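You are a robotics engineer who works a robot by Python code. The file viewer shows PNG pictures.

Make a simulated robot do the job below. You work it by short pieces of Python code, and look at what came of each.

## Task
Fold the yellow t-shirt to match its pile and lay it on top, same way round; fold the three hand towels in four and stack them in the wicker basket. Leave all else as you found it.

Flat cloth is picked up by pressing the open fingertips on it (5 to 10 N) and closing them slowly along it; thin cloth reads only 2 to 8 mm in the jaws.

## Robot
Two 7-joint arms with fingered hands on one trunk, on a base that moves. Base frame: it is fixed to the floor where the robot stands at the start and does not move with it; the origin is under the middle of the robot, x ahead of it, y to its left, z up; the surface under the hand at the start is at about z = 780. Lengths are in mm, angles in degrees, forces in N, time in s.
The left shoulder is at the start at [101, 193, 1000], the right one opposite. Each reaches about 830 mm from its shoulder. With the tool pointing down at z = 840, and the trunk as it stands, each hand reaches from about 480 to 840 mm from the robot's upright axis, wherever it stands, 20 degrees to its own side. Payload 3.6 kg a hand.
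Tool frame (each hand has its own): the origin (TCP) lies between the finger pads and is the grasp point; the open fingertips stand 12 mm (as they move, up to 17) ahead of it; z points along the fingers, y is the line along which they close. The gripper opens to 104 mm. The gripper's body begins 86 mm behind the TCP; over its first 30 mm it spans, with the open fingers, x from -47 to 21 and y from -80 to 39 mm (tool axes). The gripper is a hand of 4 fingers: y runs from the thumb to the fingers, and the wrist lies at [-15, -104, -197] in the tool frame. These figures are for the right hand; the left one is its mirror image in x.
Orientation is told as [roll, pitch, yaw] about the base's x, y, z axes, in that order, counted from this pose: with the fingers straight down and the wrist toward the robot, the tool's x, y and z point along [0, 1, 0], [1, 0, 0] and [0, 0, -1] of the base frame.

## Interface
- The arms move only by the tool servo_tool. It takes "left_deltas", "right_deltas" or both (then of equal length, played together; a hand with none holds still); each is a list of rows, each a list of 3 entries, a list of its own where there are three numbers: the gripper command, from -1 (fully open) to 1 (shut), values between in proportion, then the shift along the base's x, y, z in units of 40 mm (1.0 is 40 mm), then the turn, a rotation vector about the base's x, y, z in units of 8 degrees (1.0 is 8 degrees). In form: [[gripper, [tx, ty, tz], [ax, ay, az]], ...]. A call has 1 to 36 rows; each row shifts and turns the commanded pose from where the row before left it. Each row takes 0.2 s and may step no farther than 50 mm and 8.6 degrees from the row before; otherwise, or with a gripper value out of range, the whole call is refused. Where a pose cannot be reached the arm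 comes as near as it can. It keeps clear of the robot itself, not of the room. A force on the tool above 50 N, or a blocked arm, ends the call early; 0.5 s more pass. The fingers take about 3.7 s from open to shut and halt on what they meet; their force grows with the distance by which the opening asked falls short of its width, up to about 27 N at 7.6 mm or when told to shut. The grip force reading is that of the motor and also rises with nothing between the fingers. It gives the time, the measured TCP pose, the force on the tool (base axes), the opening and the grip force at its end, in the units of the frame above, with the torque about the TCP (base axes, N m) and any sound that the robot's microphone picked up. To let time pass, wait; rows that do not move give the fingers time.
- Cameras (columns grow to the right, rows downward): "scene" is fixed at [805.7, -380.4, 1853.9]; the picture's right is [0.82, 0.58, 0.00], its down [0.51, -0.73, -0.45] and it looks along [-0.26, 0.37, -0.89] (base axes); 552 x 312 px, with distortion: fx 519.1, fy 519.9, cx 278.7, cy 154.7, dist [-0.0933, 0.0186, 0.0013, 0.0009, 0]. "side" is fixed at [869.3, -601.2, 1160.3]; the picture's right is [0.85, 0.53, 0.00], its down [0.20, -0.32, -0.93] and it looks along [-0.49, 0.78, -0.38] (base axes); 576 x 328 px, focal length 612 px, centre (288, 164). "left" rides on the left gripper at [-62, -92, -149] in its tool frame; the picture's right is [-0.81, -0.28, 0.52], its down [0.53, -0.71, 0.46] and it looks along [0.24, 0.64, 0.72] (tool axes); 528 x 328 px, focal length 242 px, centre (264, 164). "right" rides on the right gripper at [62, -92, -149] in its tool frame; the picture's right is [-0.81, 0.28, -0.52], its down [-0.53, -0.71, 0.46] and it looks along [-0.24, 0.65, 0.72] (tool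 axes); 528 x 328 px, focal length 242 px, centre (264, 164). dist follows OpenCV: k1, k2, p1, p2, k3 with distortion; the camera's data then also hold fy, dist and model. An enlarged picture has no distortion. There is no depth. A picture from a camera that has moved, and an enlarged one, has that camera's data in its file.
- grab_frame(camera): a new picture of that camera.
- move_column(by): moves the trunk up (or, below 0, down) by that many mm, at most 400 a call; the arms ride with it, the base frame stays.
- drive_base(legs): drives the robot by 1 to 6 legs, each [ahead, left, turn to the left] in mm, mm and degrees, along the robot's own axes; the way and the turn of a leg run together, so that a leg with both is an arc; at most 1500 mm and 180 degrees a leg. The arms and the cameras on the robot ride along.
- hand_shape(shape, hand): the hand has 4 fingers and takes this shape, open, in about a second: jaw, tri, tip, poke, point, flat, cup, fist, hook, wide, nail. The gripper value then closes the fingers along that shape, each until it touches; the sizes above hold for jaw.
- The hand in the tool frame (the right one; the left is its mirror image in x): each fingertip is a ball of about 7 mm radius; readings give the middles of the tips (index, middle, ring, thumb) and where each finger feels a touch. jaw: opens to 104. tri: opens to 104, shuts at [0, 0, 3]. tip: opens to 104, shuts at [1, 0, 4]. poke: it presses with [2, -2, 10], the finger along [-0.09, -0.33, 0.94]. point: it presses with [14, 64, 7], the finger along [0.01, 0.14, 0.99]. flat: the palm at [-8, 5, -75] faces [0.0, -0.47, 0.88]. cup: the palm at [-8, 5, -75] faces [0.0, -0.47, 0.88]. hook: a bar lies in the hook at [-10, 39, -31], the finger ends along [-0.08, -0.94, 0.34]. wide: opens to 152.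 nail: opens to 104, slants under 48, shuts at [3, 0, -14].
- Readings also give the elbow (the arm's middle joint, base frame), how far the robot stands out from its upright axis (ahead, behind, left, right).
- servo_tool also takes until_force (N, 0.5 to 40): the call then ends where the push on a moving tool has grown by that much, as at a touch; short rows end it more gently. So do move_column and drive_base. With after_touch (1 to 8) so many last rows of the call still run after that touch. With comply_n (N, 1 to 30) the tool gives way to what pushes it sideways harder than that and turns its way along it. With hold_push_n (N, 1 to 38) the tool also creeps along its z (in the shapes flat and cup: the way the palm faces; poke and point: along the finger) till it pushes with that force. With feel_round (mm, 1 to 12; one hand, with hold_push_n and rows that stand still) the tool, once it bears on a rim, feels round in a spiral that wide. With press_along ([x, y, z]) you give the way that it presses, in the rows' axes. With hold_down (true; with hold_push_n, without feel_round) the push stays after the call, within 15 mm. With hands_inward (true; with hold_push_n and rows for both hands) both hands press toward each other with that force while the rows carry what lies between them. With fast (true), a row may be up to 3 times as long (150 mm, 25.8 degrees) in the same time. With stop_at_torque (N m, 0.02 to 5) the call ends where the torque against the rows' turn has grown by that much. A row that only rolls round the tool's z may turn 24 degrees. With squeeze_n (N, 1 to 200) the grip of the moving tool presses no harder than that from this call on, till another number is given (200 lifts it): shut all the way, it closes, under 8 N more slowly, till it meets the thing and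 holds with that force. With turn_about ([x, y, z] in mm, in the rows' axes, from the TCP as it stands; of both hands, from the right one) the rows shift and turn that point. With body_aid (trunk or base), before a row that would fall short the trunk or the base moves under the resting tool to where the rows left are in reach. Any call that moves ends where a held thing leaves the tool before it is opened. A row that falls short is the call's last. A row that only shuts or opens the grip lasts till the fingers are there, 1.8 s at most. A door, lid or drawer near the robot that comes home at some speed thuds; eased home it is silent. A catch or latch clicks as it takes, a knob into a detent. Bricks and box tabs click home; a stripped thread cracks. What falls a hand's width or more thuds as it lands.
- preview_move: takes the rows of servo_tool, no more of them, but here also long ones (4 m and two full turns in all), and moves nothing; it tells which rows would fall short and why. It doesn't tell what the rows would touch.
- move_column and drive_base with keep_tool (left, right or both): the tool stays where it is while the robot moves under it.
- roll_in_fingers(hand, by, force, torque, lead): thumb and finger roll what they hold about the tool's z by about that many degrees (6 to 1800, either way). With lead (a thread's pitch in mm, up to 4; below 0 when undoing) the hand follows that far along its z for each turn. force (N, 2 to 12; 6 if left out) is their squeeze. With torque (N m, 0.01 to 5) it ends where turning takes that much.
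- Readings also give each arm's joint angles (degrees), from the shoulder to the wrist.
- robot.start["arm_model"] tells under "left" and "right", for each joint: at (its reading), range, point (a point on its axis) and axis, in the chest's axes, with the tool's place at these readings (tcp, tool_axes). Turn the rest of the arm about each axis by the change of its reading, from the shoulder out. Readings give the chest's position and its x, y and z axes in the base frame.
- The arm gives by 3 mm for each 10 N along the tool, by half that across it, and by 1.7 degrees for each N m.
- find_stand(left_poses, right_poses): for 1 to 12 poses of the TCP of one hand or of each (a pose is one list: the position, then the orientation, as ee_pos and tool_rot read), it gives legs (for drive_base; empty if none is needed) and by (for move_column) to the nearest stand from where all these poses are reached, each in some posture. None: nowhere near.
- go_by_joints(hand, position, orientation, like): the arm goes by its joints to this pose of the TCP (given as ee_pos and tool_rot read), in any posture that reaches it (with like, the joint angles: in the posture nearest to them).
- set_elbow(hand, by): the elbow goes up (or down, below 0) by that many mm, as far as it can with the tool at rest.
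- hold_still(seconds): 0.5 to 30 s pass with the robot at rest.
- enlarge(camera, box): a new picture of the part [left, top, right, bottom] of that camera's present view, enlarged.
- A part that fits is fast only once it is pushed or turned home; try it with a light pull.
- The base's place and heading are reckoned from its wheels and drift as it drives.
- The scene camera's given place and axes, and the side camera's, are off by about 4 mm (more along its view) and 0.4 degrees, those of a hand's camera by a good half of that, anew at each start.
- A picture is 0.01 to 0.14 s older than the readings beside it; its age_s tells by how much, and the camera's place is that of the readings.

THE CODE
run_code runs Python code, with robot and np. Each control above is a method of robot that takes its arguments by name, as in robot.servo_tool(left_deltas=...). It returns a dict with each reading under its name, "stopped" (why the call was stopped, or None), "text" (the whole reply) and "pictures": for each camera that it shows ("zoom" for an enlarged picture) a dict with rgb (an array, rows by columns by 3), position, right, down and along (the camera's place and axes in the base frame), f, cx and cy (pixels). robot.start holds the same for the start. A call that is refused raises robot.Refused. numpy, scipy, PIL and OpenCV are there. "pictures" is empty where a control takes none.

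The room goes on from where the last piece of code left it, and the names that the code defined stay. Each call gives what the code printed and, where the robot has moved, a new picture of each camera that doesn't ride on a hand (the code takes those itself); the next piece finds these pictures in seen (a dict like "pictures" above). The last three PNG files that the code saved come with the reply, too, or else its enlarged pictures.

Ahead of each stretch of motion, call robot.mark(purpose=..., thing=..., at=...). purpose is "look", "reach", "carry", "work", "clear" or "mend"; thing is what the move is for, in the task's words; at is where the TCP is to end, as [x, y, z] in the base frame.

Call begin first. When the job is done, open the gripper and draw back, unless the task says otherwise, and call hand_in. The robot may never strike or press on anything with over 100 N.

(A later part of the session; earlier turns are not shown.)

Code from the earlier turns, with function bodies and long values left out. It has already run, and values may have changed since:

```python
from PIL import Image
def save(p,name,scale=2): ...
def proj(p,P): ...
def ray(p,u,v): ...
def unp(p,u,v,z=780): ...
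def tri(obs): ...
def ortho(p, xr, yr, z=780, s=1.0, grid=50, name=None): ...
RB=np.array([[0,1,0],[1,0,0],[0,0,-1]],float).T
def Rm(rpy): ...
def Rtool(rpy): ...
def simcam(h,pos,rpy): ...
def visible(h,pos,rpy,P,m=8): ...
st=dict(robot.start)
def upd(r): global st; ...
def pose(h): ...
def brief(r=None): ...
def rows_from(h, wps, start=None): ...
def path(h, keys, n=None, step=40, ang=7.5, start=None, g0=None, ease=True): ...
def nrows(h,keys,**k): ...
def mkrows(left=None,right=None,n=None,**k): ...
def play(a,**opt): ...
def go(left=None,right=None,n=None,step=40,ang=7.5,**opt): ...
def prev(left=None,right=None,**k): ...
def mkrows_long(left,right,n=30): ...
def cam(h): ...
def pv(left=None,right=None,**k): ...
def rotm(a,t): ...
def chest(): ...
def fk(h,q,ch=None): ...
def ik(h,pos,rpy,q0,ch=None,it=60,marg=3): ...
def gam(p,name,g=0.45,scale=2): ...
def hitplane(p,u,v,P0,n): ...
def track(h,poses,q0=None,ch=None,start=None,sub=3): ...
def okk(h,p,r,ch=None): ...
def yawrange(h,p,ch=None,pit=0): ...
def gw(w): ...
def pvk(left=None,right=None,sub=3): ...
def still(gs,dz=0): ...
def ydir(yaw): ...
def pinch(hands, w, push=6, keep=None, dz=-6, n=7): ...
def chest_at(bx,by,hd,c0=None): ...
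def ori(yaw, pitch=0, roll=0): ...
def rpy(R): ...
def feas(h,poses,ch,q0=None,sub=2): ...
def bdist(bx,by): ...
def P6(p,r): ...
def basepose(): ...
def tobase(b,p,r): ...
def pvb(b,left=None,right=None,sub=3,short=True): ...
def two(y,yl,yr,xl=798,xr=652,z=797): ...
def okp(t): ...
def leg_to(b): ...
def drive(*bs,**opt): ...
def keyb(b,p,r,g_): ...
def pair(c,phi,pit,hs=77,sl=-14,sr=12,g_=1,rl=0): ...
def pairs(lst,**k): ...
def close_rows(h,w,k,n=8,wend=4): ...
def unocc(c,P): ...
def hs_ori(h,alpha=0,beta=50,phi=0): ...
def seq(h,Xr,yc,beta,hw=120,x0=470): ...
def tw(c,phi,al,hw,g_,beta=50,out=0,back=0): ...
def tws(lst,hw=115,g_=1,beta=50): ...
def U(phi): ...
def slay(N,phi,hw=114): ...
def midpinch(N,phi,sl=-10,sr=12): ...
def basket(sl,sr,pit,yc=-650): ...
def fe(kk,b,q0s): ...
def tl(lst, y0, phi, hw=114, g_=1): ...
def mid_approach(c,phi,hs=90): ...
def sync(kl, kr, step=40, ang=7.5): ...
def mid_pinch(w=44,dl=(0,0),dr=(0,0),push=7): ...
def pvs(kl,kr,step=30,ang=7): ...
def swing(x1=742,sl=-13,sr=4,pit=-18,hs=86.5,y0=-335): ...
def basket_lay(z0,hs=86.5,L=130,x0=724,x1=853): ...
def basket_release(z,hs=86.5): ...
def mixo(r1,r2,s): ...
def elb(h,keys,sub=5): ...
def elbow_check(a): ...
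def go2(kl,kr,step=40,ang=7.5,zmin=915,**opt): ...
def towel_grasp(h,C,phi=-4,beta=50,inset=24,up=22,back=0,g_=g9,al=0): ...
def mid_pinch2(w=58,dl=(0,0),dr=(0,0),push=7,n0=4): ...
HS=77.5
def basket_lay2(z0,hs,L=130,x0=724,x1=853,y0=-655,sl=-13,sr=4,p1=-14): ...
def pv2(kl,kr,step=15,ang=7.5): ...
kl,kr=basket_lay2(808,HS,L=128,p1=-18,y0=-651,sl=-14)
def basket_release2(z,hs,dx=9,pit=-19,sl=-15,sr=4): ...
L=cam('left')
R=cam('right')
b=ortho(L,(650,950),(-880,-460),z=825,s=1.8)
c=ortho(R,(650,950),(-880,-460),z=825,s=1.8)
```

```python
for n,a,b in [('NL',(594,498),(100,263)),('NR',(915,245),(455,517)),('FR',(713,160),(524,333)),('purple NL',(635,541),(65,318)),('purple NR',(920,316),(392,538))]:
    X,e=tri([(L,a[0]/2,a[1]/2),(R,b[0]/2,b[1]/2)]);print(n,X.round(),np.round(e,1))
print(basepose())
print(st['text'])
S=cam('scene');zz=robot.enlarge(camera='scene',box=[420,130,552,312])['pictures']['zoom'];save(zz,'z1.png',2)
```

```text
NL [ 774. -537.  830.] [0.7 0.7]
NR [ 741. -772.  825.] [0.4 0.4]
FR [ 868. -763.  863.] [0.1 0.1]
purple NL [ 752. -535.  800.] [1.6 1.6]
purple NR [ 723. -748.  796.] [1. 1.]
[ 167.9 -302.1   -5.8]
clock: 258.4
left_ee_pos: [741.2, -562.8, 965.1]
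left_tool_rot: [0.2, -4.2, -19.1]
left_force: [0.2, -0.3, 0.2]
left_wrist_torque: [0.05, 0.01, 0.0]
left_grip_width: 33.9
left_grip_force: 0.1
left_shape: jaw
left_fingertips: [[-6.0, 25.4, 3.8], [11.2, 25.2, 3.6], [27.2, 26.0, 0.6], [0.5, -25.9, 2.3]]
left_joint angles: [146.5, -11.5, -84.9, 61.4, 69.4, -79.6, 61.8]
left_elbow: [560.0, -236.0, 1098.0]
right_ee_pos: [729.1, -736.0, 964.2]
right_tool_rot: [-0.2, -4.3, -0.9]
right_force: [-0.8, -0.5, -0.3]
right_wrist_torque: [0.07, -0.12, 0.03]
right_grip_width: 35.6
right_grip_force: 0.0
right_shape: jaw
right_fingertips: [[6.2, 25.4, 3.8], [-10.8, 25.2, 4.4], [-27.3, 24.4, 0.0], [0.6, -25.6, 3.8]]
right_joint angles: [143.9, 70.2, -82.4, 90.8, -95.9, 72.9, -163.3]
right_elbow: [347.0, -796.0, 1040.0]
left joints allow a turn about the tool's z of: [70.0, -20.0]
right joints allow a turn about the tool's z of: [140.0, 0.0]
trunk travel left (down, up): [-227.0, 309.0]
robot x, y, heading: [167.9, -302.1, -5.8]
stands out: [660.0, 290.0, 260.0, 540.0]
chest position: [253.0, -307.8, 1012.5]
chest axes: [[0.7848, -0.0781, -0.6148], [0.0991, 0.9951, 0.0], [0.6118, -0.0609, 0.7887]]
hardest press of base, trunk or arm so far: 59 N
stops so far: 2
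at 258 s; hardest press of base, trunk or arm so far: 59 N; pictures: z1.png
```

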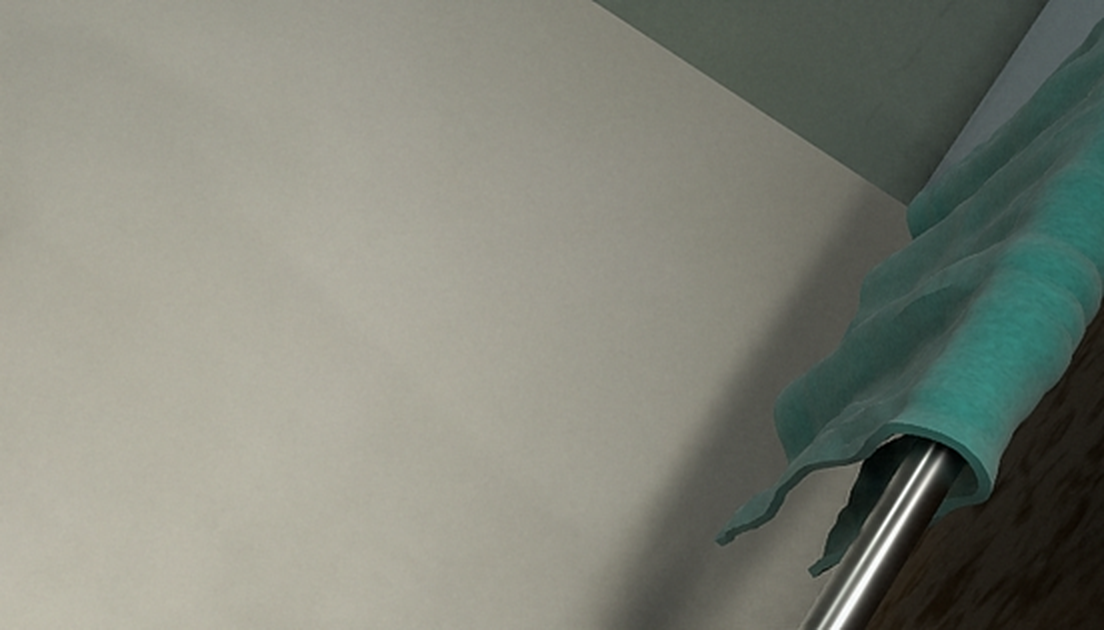

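```python
BL=np.array([947,206,1015.]);BR=np.array([930,-64,1002.])
def teal_keys(backs,alL=20,alR=35,g_=gw(54)):
    return [towel_grasp('left',BL,back=b,g_=g_,al=alL) for b in backs],[towel_grasp('right',BR,back=b,g_=g_,al=alR) for b in backs]
kl,kr=teal_keys([135,65,0])
for k in kl+kr:print(np.round(k[0]),np.round(k[1]))
def tryb(b,kl,kr,step=45,ang=8.2):
    kl2=[keyb(b,*k) for k in kl];kr2=[keyb(b,*k) for k in kr]
    a=sync(kl2,kr2,step,ang);n=len(a['left_deltas'])
    t=robot.preview_move(**a)['text'] if n<=36 else 'too long'
    return n,' | '.join(l for l in t.split('\n') if 'fingertips' not in l)[:330],elbow_check(a)
for b in [(150,30,-5),(160,30,-3),(165,20,0),(168,0,2),(170,-20,4)]:
    print(b,tryb(b,kl,kr))
```

```text
[ 871.  291. 1067.] [-77.  15.  38.]
[ 910.  234. 1051.] [-77.  15.  38.]
[ 945.  182. 1037.] [-77.  15.  38.]
[ 854. -138. 1074.] [ 66.  26. -50.]
[ 894.  -87. 1048.] [ 66.  26. -50.]
[ 932.  -40. 1024.] [ 66.  26. -50.]
(150, 30, -5) (35, 'every row is in reach', {'left': (1006, array([ 534.,   76., 1006.]), 77), 'right': (1044, array([ 350., -795., 1044.]), 49)})
(160, 30, -3) (34, 'every row is in reach', {'left': (1004, array([ 540.,   68., 1004.]), 79), 'right': (1044, array([ 350., -795., 1044.]), 47)})
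(165, 20, 0) (33, 'every row is in reach', {'left': (1003, array([ 551.,   52., 1003.]), 79), 'right': (1043, array([ 349., -795., 1043.]), 45)})
(168, 0, 2) (33, 'every row is in reach', {'left': (1004, array([ 555.,   47., 1004.]), 77), 'right': (1043, array([ 349., -795., 1043.]), 44)})
(170, -20, 4) (33, 'every row is in reach', {'left': (1004, array([ 559.,   39., 1004.]), 76), 'right': (1043, array([ 349., -795., 1043.]), 42)})
at 258 s; hardest press of base, trunk or arm so far: 59 N; pictures: scene, side
```

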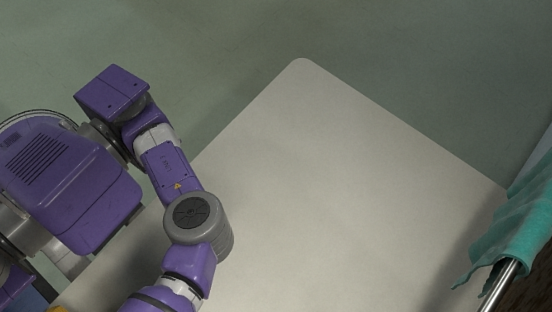

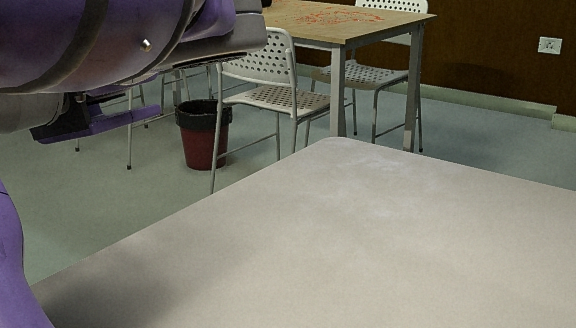

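```python
robot.mark(purpose='reach',thing='teal hand towel',at=[862,76,1070])
drive((160,20,-3))
if not st['stopped']:
    kl,kr=teal_keys([135])
    r=go2(kl,kr,step=45,ang=8.2,zmin=950)
S=cam('scene');L=cam('left');R=cam('right');save(L,'L.png');save(R,'R.png');save(S,'S.png')
```

```text
t 261.7 stopped None
  left [743.6, -210.1, 965.0] [0.2, -4.2, -16.4] F [-0.1, -0.4, -0.1] w 33.9 gf 0.0 el [547.0, 107.0, 1098.0] q [146.5, -11.7, -84.9, 61.1, 69.4, -79.6, 61.7]
  right [739.8, -382.6, 964.6] [-0.2, -4.3, 1.9] F [-1.2, -0.4, -0.1] w 35.6 gf 0.0 el [362.0, -461.0, 1041.0] q [143.9, 70.1, -82.4, 90.7, -95.9, 72.9, -163.4]
base [160.0, 26.6, -2.8] [243.4, 22.2, 1012.6]
13 rows; every row is in reach ; lowest elbow, q5 margin {'left': (1004, array([ 431.,  482., 1004.]), 87), 'right': (1044, array([ 371., -457., 1044.]), 54)}
t 264.8 stopped None
  left [871.5, 290.6, 1066.2] [-77.0, 15.1, 37.4] F [0.5, -0.4, -0.4] w 52.6 gf 0.1 el [431.0, 482.0, 1003.0] q [123.9, 66.6, -61.8, 91.1, 77.1, -44.5, 106.0]
  right [854.2, -138.3, 1073.5] [65.8, 26.2, -49.4] F [-1.1, 0.1, -0.5] w 52.2 gf 0.1 el [468.0, -385.0, 1068.0] q [143.1, 45.4, -78.6, 91.7, -109.4, 64.6, -45.0]
at 265 s; hardest press of base, trunk or arm so far: 59 N; pictures: scene, side, L.png, R.png, S.png
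```

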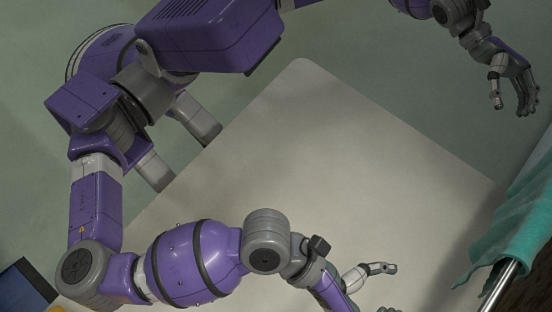

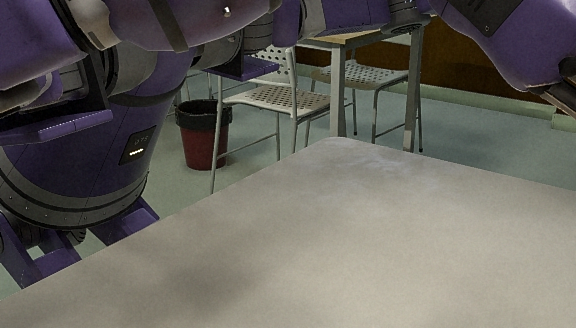

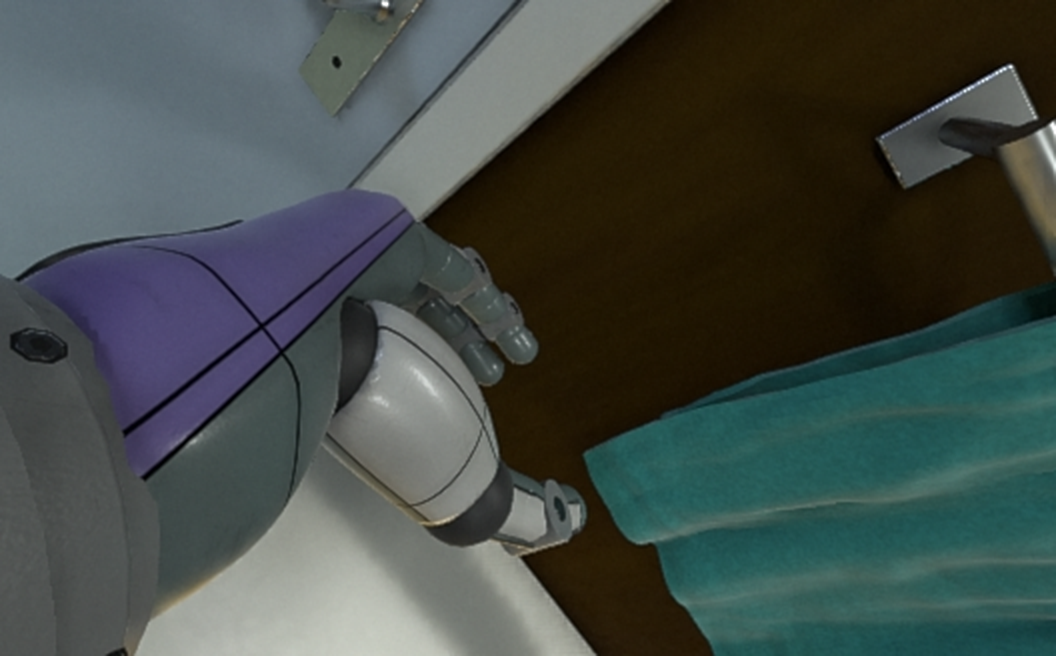

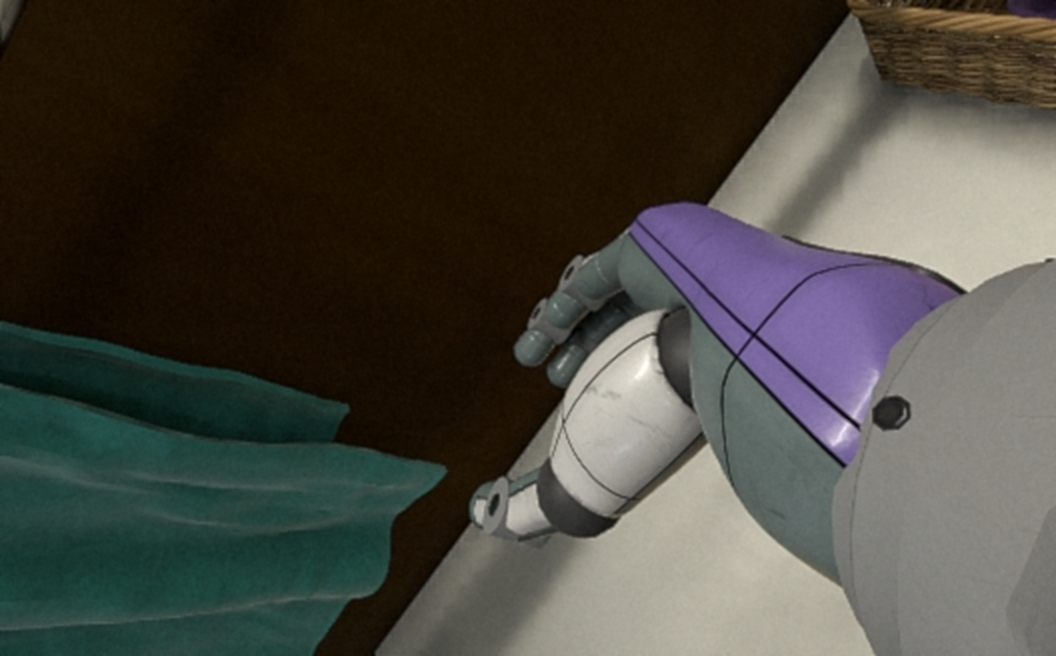

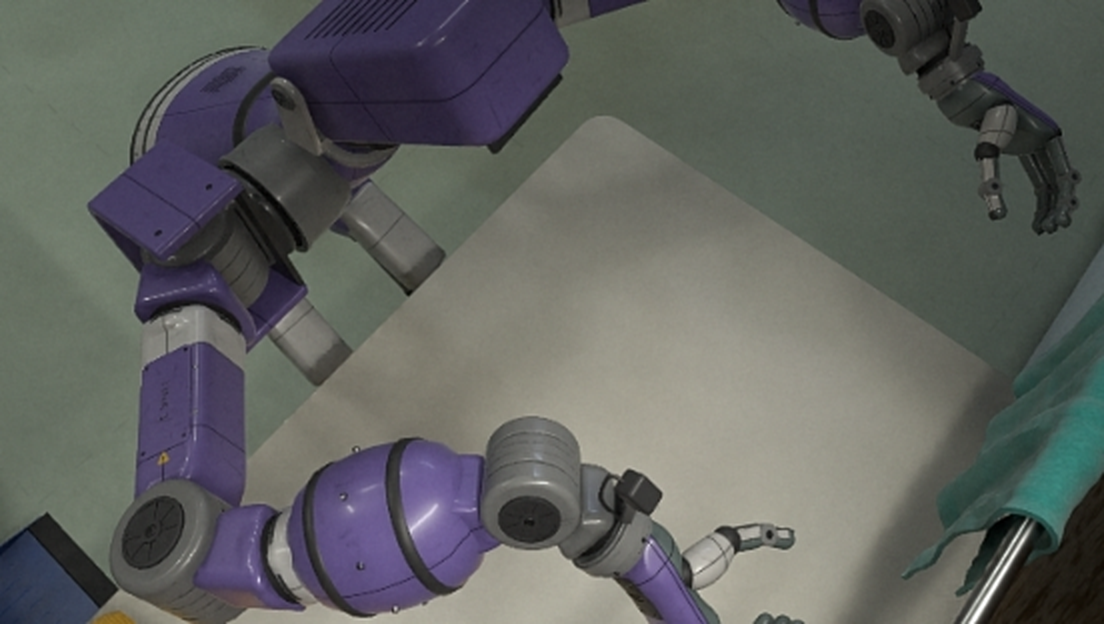

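```python
L0,R0,S0=L,R,S
print('BR',tri([(R,446/2,469/2),(S,903/2,577/2)]))
print('BR back',tri([(R,349/2,406/2),(S,962/2,594/2)]))
for x in (935,945,955,965): print(x,hitplane(L,585/2,455/2,(x,206,1000),(1,-0.07,0)).round(), hitplane(R,446/2,469/2,(x-18,-64,1000),(1,-0.07,0)).round())
print(proj(L,BL)*2,proj(R,BR)*2,proj(S,BL)*2,proj(S,BR)*2)
print(proj(S,pose('left')[0])*2,proj(S,pose('right')[0])*2)
```

```text
BR (array([ 929.7,  -62.6, 1005.8]), [1.9588169848792536, 1.958816984879378])
BR back (array([ 965.5,  -71. , 1063.2]), [0.6974700861545592, 0.6974700861544668])
935 [ 936.  226. 1022.] [ 917.  -70. 1021.]
945 [ 946.  219. 1014.] [ 927.  -62. 1009.]
955 [ 956.  213. 1006.] [938. -55. 996.]
965 [965. 207. 999.] [948. -47. 984.]
[599.6 469.6] [453.1 464.3] [1054.9  339.2] [901.8 577.3]
[1038.   204.1] [796.  580.3]
at 265 s; hardest press of base, trunk or arm so far: 59 N; pictures: none, as the robot has not moved
```

```python
BL=np.array([948,217,1012.]);BR=np.array([929,-62,1006.])
robot.mark(purpose='reach',thing='teal hand towel',at=[902,80,1050])
kl,kr=teal_keys([62])
r=go2(kl,kr,step=30,zmin=950)
S=cam('scene');L=cam('left');R=cam('right');save(L,'L.png');save(R,'R.png')
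print(proj(L,BL)*2,proj(R,BR)*2)
```

```text
3 rows; every row is in reach ; lowest elbow, q5 margin {'left': (999, array([473., 451., 999.]), 90), 'right': (1066, array([ 507., -338., 1066.]), 49)}
t 265.9 stopped None
  left [912.2, 242.4, 1048.3] [-77.0, 15.5, 37.9] F [0.7, -0.4, -0.6] w 52.6 gf 0.0 el [474.0, 450.0, 997.0] q [123.0, 56.9, -63.1, 86.0, 67.9, -43.8, 112.2]
  right [895.0, -83.2, 1051.2] [65.8, 26.2, -49.8] F [-1.4, 0.1, -0.3] w 52.4 gf 0.1 el [507.0, -337.0, 1065.0] q [140.6, 34.4, -80.3, 83.0, -114.9, 62.3, -41.4]
[537.4 434.1] [512.8 428.5]
at 266 s; hardest press of base, trunk or arm so far: 59 N; pictures: scene, side, L.png, R.png
```

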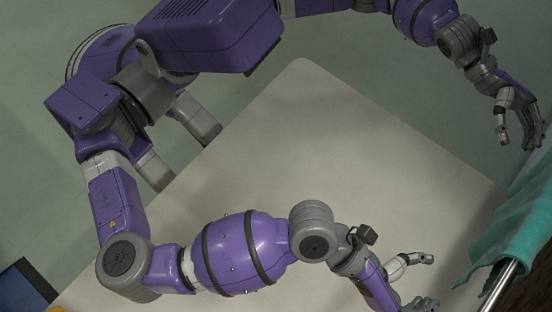

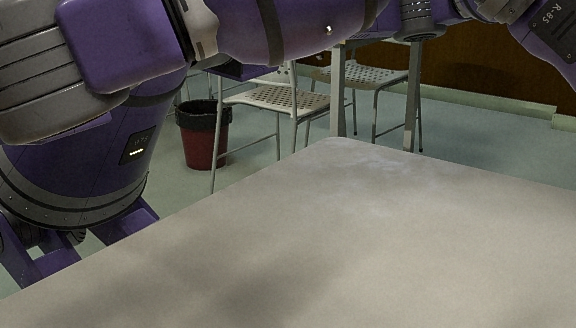

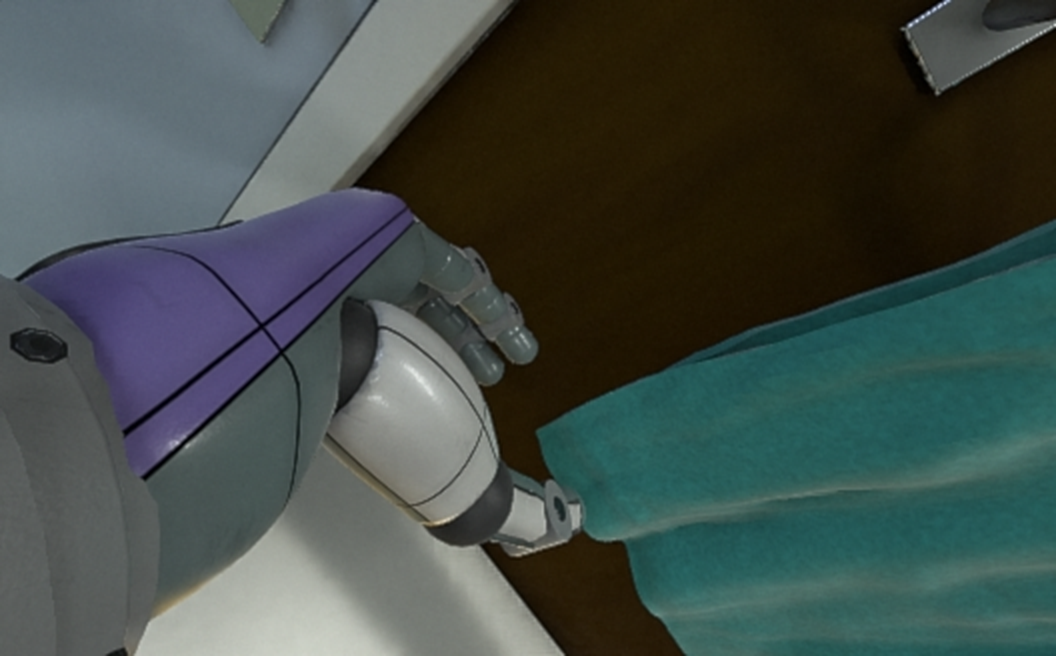

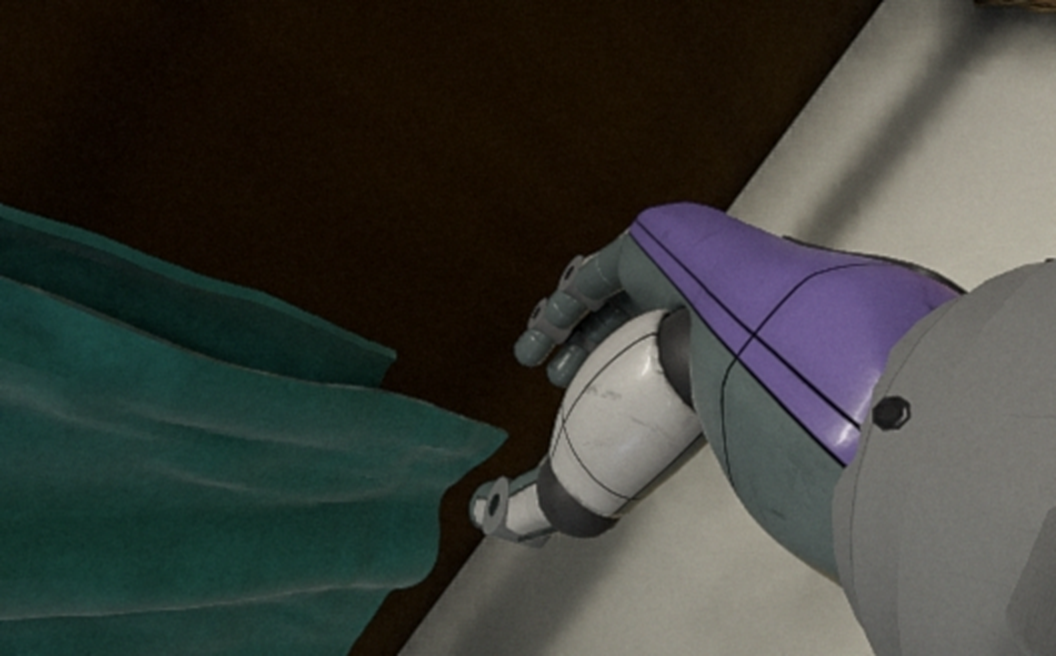

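```python
print('BL',tri([(L0,585/2,455/2),(L,537/2,431/2)]))
print('BL wave',tri([(L0,638/2,544/2),(L,598/2,541/2)]))
print('BL back',tri([(L0,662/2,414/2),(L,668/2,368/2)]))
print('BR',tri([(R0,446/2,469/2),(R,508/2,433/2)]))
print('BR back',tri([(R0,349/2,406/2),(R,397/2,353/2)]))
print('BR wave',tri([(R0,392/2,520/2),(R,441/2,497/2)]),tri([(R0,378/2,592/2),(R,420/2,584/2)]))
kl,kr=teal_keys([0])
for h,k in(('left',kl[0]),('right',kr[0])):
    Rr=Rm(k[1])@RB;s=-1 if h=='left' else 1
    for nm,t in(('index',(6*s,34,3)),('ring',(-28*s,34,0)),('thumb',(0,-34,2)),('knuckle',(6*s,55,-40))):print(h,nm,np.round(k[0]+Rr@np.array(t)))
```

```text
BL (array([ 947.6,  218.7, 1013.1]), [0.28175270623156123, 0.2817527062312723])
BL wave (array([ 924. ,  167.5, 1021.3]), [0.09469367402333093, 0.0946936740236612])
BL back (array([ 903.6,  249.9, 1101. ]), [8.351528024882501, 8.351528024882596])
BR (array([937. , -55.1, 996.7]), [0.19854673175058593, 0.19854673175047932])
BR back (array([ 972.5,  -66.4, 1057.9]), [0.26898515876480383, 0.26898515876452983])
BR wave (array([952.8,  -0.8, 996.4]), [0.465409694822082, 0.46540969482234246]) (array([952.6,  63.8, 968.7]), [0.4585218102485914, 0.45852181024853467])
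left index [ 976.  211. 1030.]
left ring [963. 214. 999.]
left thumb [ 921.  171. 1042.]
left knuckle [ 968.  258. 1034.]
right index [ 956.  -59. 1017.]
right ring [934. -60. 990.]
right thumb [ 912.  -13. 1042.]
right knuckle [ 943. -105. 1023.]
at 266 s; hardest press of base, trunk or arm so far: 59 N; pictures: none, as the robot has not moved
```

```python
BL=np.array([946,218,1013.]);BR=np.array([939,-56,1000.])
robot.mark(purpose='reach',thing='teal hand towel',at=[942,81,1028])
kl,kr=teal_keys([30,0])
kr[0]=(kr[0][0]+[4,0,0],kr[0][1],kr[0][2])
r=go2(kl,kr,step=20,zmin=950)
S=cam('scene');L=cam('left');R=cam('right');save(L,'L.png');save(R,'R.png')
zz=robot.enlarge(camera='scene',box=[400,110,552,312])['pictures']['zoom'];save(zz,'z1.png',2)
```

```text
5 rows; every row is in reach ; lowest elbow, q5 margin {'left': (994, array([508., 416., 994.]), 97), 'right': (1056, array([ 538., -279., 1056.]), 46)}
t 267.3 stopped None
  left [944.2, 193.7, 1034.1] [-76.5, 14.9, 38.0] F [0.6, -0.5, -0.5] w 52.6 gf 0.0 el [508.0, 416.0, 996.0] q [124.0, 48.1, -66.1, 80.4, 61.0, -42.7, 116.7]
  right [940.4, -31.5, 1021.8] [65.8, 25.6, -49.8] F [-1.5, 0.2, -0.3] w 52.4 gf 0.0 el [539.0, -278.0, 1055.0] q [137.8, 22.4, -81.9, 69.2, -118.6, 57.7, -42.0]
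at 268 s; hardest press of base, trunk or arm so far: 59 N; pictures: scene, side, L.png, R.png, z1.png
```

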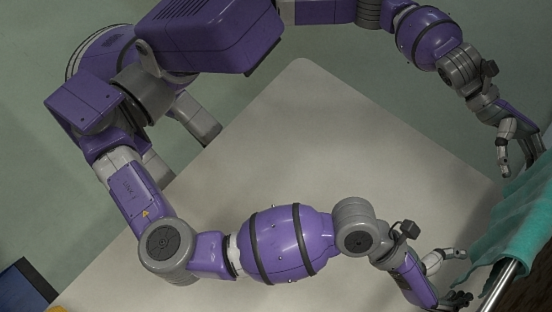

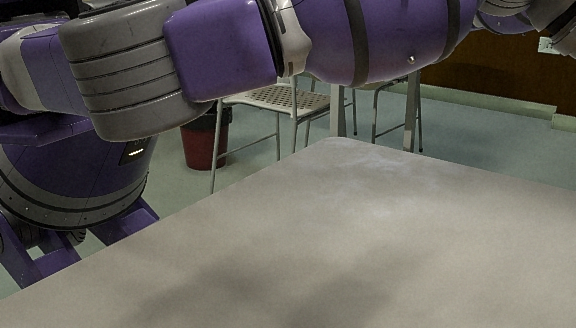

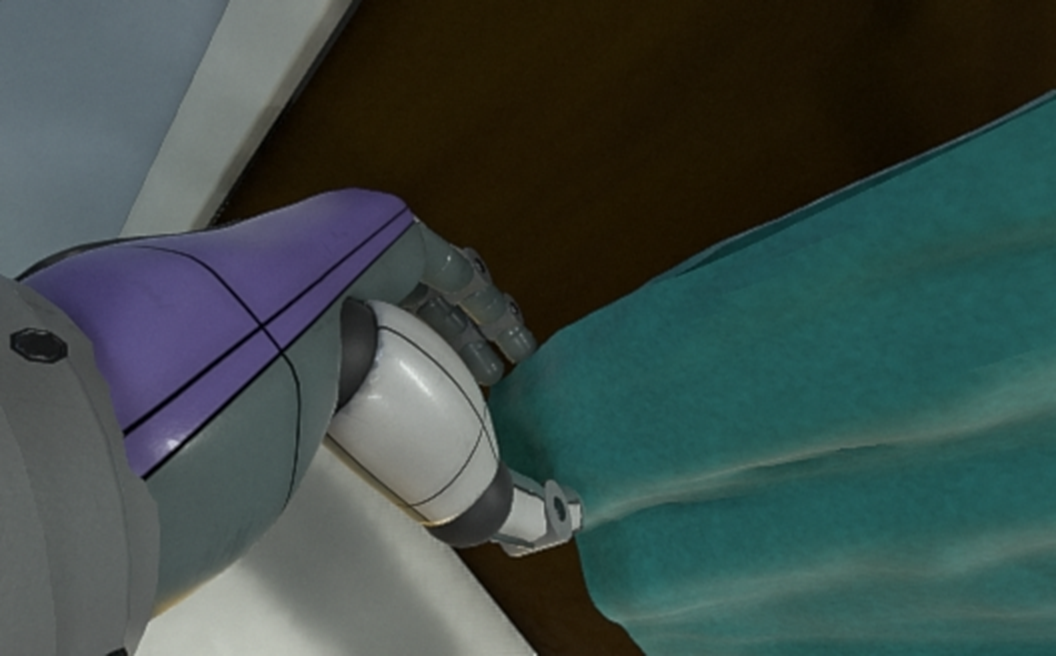

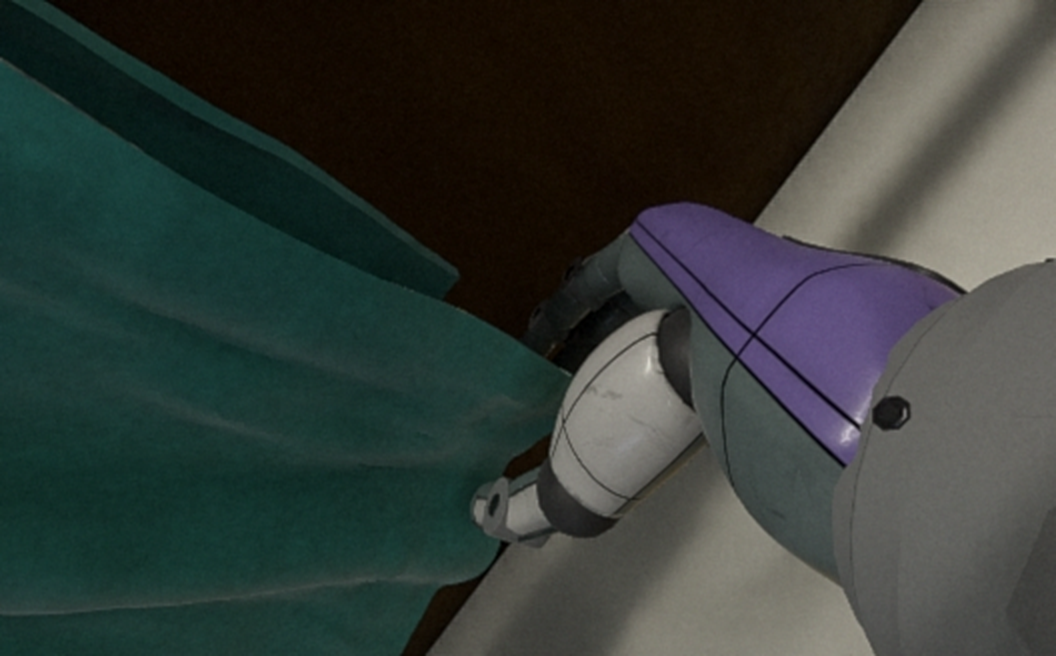

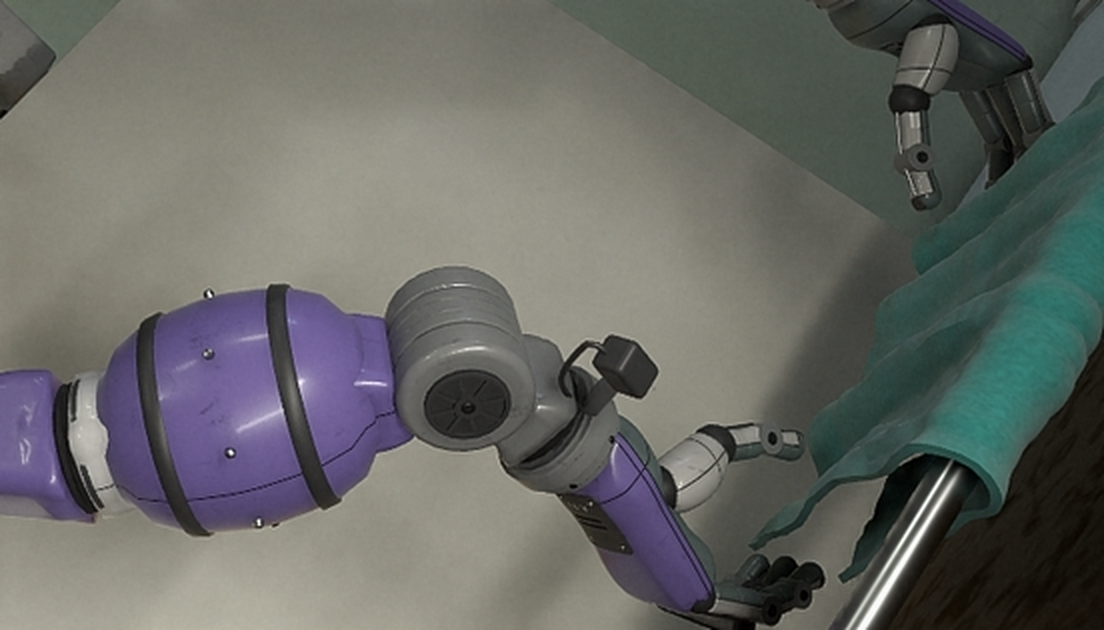

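```python
print(proj(L,np.array([947.6,218.7,1013.1]))*2,proj(L,np.array([947.6,218.7,1040]))*2,proj(L,pose('left')[0])*2)
robot.mark(purpose='reach',thing='teal hand towel',at=[942,81,1028])
rows=still(list(np.linspace(gw(54),gw(6),7)[1:])+[1,1,1])
lrows=[[r_[0],[0,-3/40/6 if i<6 else 0,0],[0,0,0]] for i,r_ in enumerate(rows)]
play({'left_deltas':lrows,'right_deltas':rows});brief();print(st['left_fingertips'],st['right_fingertips'])
L=cam('left');R=cam('right');save(L,'L.png');save(R,'R.png')
```

```text
[463.2 384.3] [509.8 358.5] [535.9 419.2]
t 272.3 stopped None
  left [944.1, 191.8, 1034.5] [-76.5, 14.9, 38.1] F [0.6, -0.3, -0.6] w 3.3 gf 26.9 el [509.0, 415.0, 996.0] q [124.0, 47.9, -66.1, 80.5, 60.6, -42.9, 117.1]
  right [940.2, -31.9, 1022.2] [65.8, 25.6, -49.8] F [-1.2, 0.3, -0.1] w 1.9 gf 26.8 el [539.0, -279.0, 1055.0] q [137.8, 22.5, -81.9, 69.3, -118.6, 57.7, -42.0]
[[-8.1, 9.9, 3.5], [11.3, 6.5, 2.8], [28.8, 3.9, 0.0], [-3.6, -4.4, 1.5]] [[9.7, 7.3, 4.4], [-11.2, 5.9, 1.8], [-28.3, 2.8, 0.1], [1.9, -1.4, 0.6]]
at 273 s; hardest press of base, trunk or arm so far: 59 N; pictures: scene, side, L.png, R.png
```

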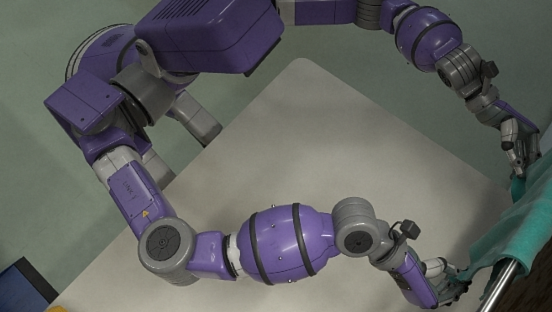

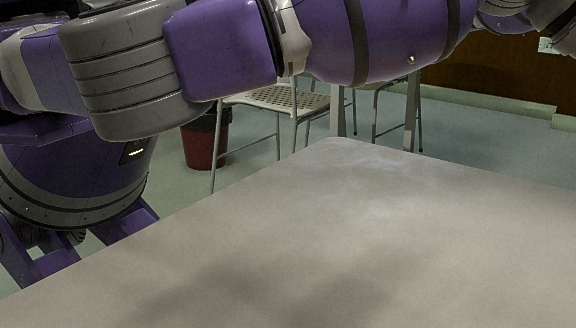

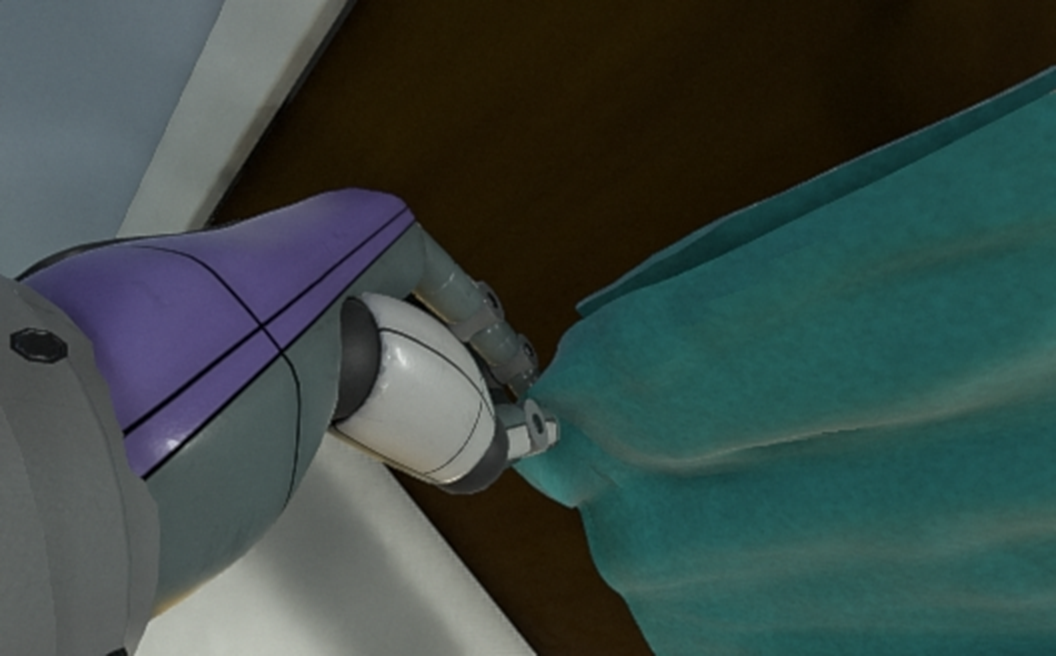

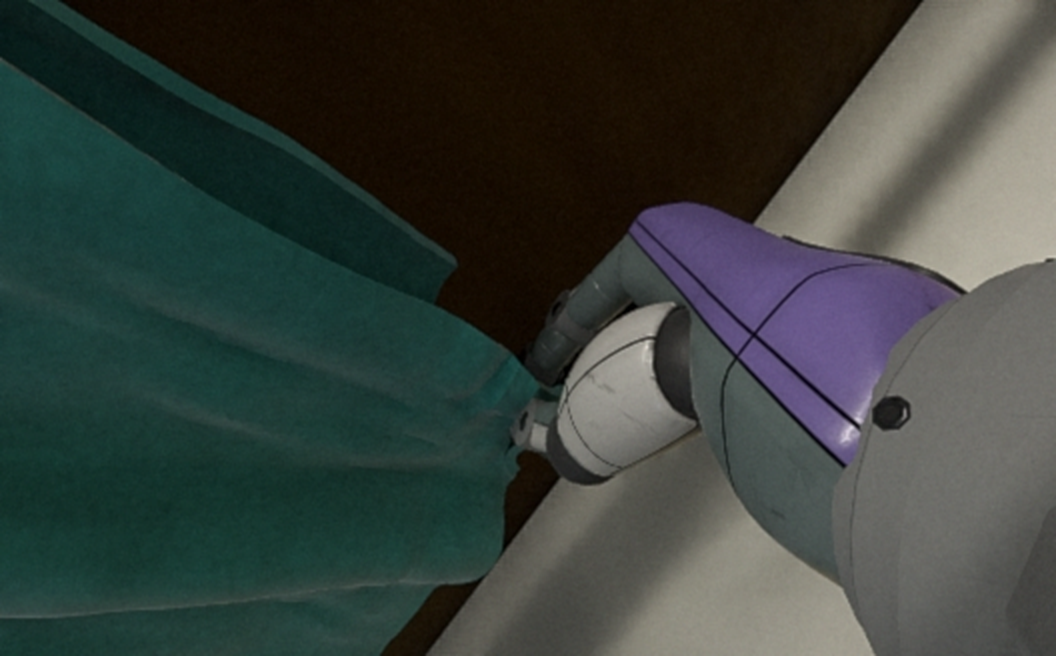

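```python
robot.mark(purpose='carry',thing='teal hand towel',at=[720,72,1200])
def tws2(lst):
    # (c,phi,alphaL,alphaR,hw)
    kl=[];kr=[]
    for c,phi,aL,aR,hw in lst:
        kl.append(tw(c,phi,aL,hw,1,50)[0]);kr.append(tw(c,phi,aR,hw,1,50)[1])
    return kl,kr
k1=tws2([((880,80,1042),-2,20,34,112),((800,77,1100),-3,18,28,113),((720,72,1200),-3,16,22,114)])
k2=tws2([((630,66,1285),-3,15,17,114),((552,60,1320),-3,15,15,114)])
print(pv2(k1[0]+k2[0],k1[1]+k2[1],step=25))
r=go2(*k1,step=25,zmin=950)
L=cam('left');R=cam('right');save(L,'L.png');save(R,'R.png')
```

```text
('every row is in reach', {'left': (994, array([485., 441., 994.]), 77), 'right': (1057, array([ 531., -297., 1057.]), 42)})
13 rows; every row is in reach ; lowest elbow, q5 margin {'left': (994, array([485., 441., 994.]), 94), 'right': (1057, array([ 531., -297., 1057.]), 42)}
t 276.3 stopped None
  left [726.0, 185.5, 1200.3] [-79.7, 12.5, 38.0] F [0.5, -0.7, -0.9] w 0.3 gf 27.5 el [432.0, 476.0, 1053.0] q [141.1, 64.2, -53.1, 117.6, 69.7, -73.5, 135.3]
  right [714.1, -42.0, 1199.5] [75.1, 16.7, -45.4] F [-1.0, 0.6, -0.5] w 1.3 gf 27.1 el [468.0, -361.0, 1119.0] q [152.8, 39.6, -64.6, 113.8, -115.6, 86.5, -25.4]
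at 277 s; hardest press of base, trunk or arm so far: 59 N; pictures: scene, side, L.png, R.png
```

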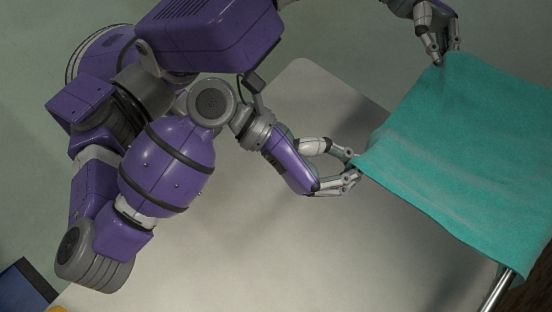

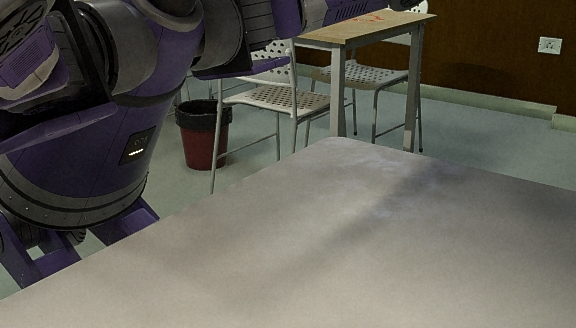

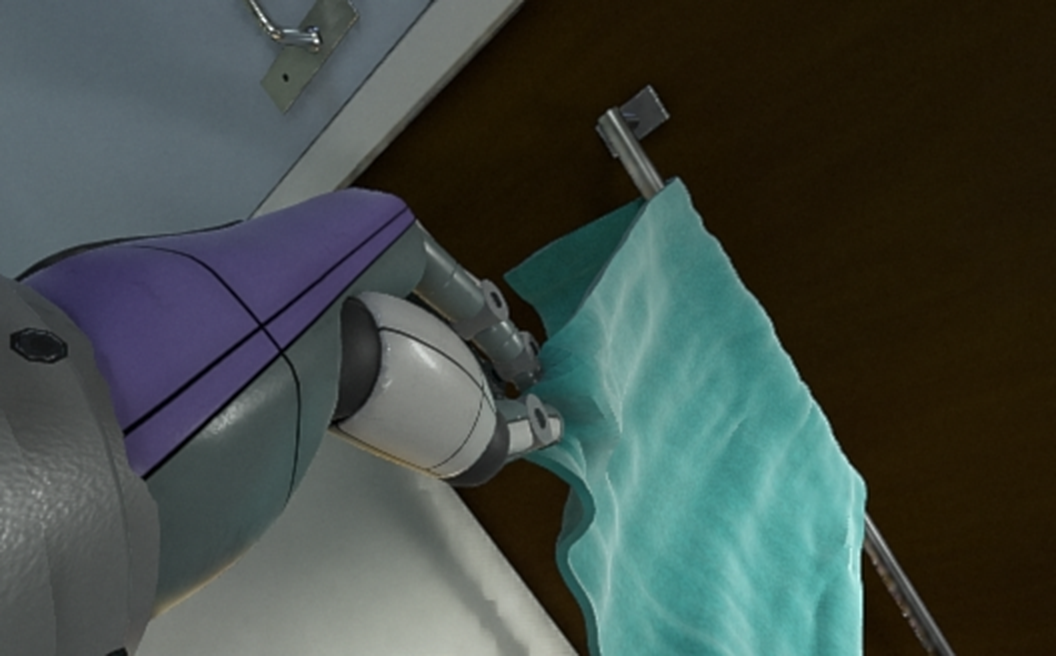

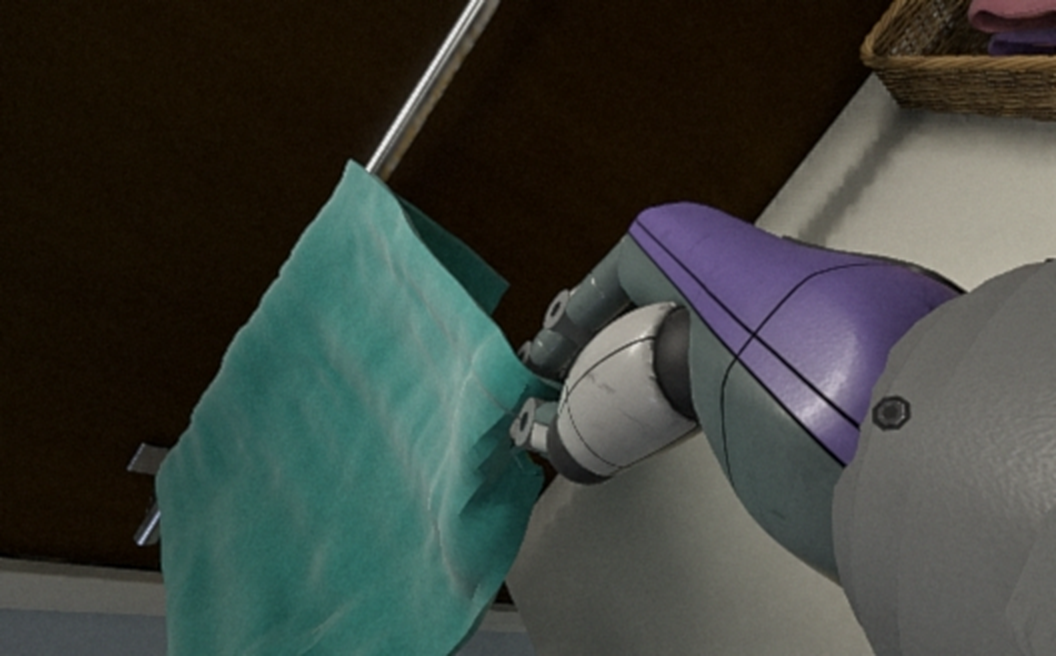

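```python
robot.mark(purpose='carry',thing='teal hand towel',at=[552,60,1320])
k2=tws2([((630,66,1285),-3,15,17,118),((552,60,1320),-3,15,15,120)])
r=go2(*k2,step=20,zmin=950)
S=cam('scene');D=cam('side');L=cam('left');R=cam('right');save(L,'L.png');save(R,'R.png')
```

```text
12 rows; every row is in reach ; lowest elbow, q5 margin {'left': (1059, array([ 432.,  475., 1059.]), 76), 'right': (1127, array([ 464., -361., 1127.]), 50)}
t 279.9 stopped None
  left [558.5, 180.0, 1319.7] [-79.9, 11.5, 38.1] F [0.8, -0.7, -1.0] w 0.3 gf 27.2 el [425.0, 448.0, 1138.0] q [165.4, 54.2, -40.0, 114.1, 86.1, -104.5, 140.5]
  right [546.1, -59.7, 1320.6] [80.5, 11.6, -43.8] F [-1.0, 0.3, -0.5] w 1.0 gf 26.7 el [421.0, -353.0, 1189.0] q [169.8, 37.4, -46.2, 115.1, -100.6, 107.6, -24.1]
at 281 s; hardest press of base, trunk or arm so far: 59 N; pictures: scene, side, L.png, R.png
```

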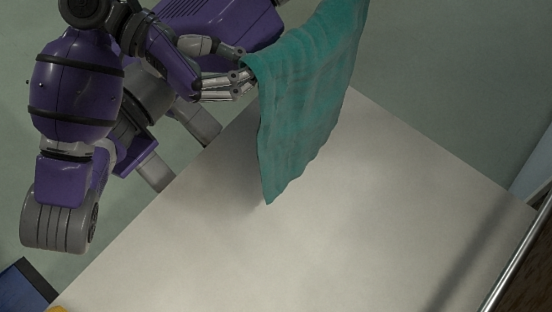

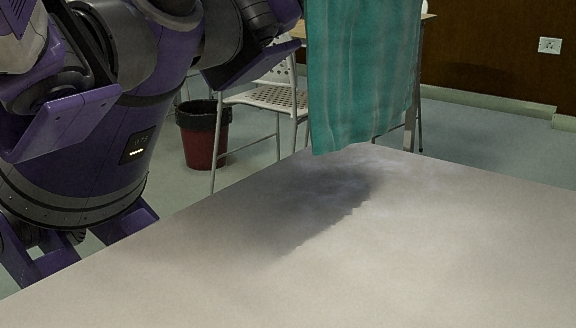

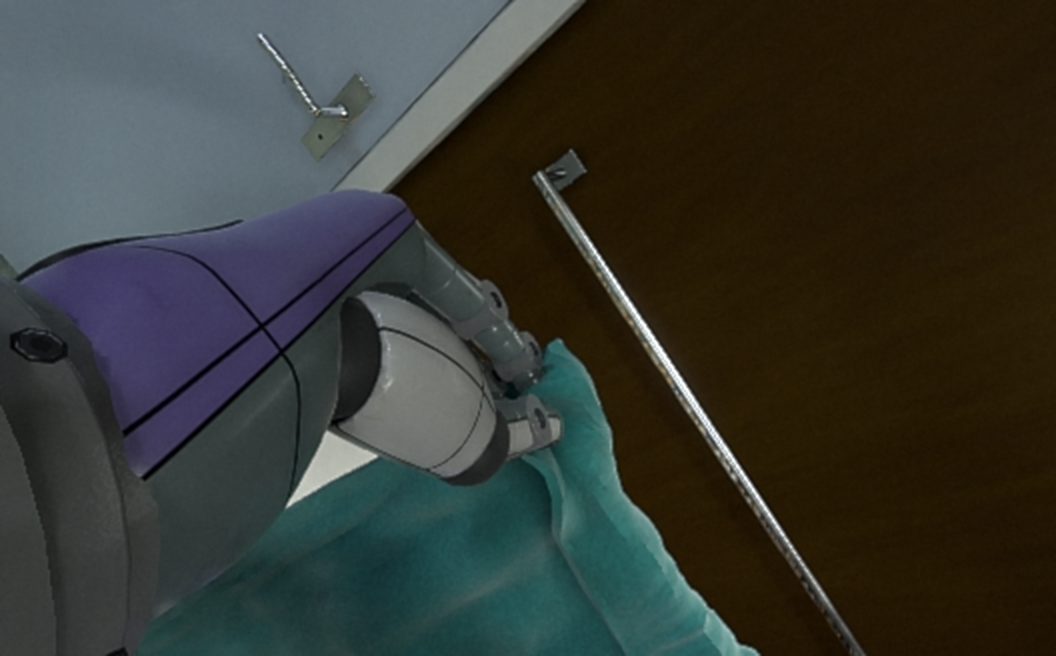

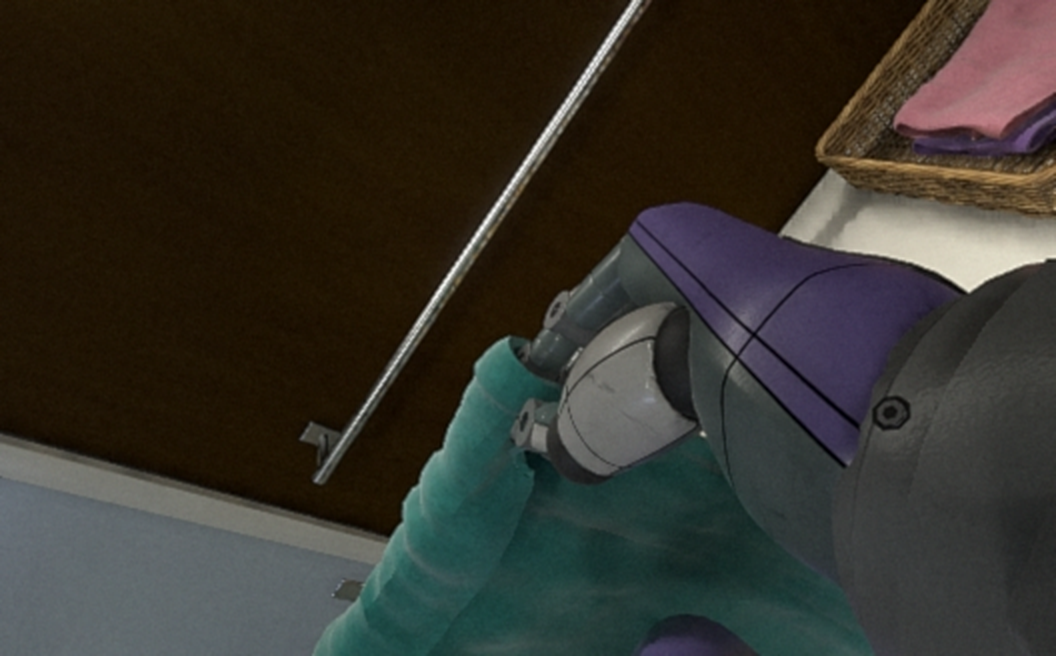

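```python
robot.mark(purpose='carry',thing='teal hand towel',at=[560,-285,1320])
drive((168,-297,-5.8))
S=cam('scene');D=cam('side');save(S,'S.png');save(D,'D.png')
```

```text
t 284.6 stopped None
  left [570.9, -163.2, 1319.6] [-79.9, 11.4, 35.3] F [0.5, -0.6, -1.0] w 0.3 gf 26.7 el [450.0, 111.0, 1138.0] q [165.4, 54.2, -40.1, 114.1, 86.1, -104.5, 140.5]
  right [547.2, -401.7, 1320.7] [80.5, 11.5, -46.6] F [-1.0, 0.6, -0.7] w 1.0 gf 27.5 el [408.0, -689.0, 1189.0] q [169.8, 37.4, -46.2, 115.1, -100.6, 107.6, -24.1]
base [161.7, -299.0, -5.6] [249.0, -305.6, 1012.5]
at 285 s; hardest press of base, trunk or arm so far: 59 N; pictures: scene, side, S.png, D.png
```

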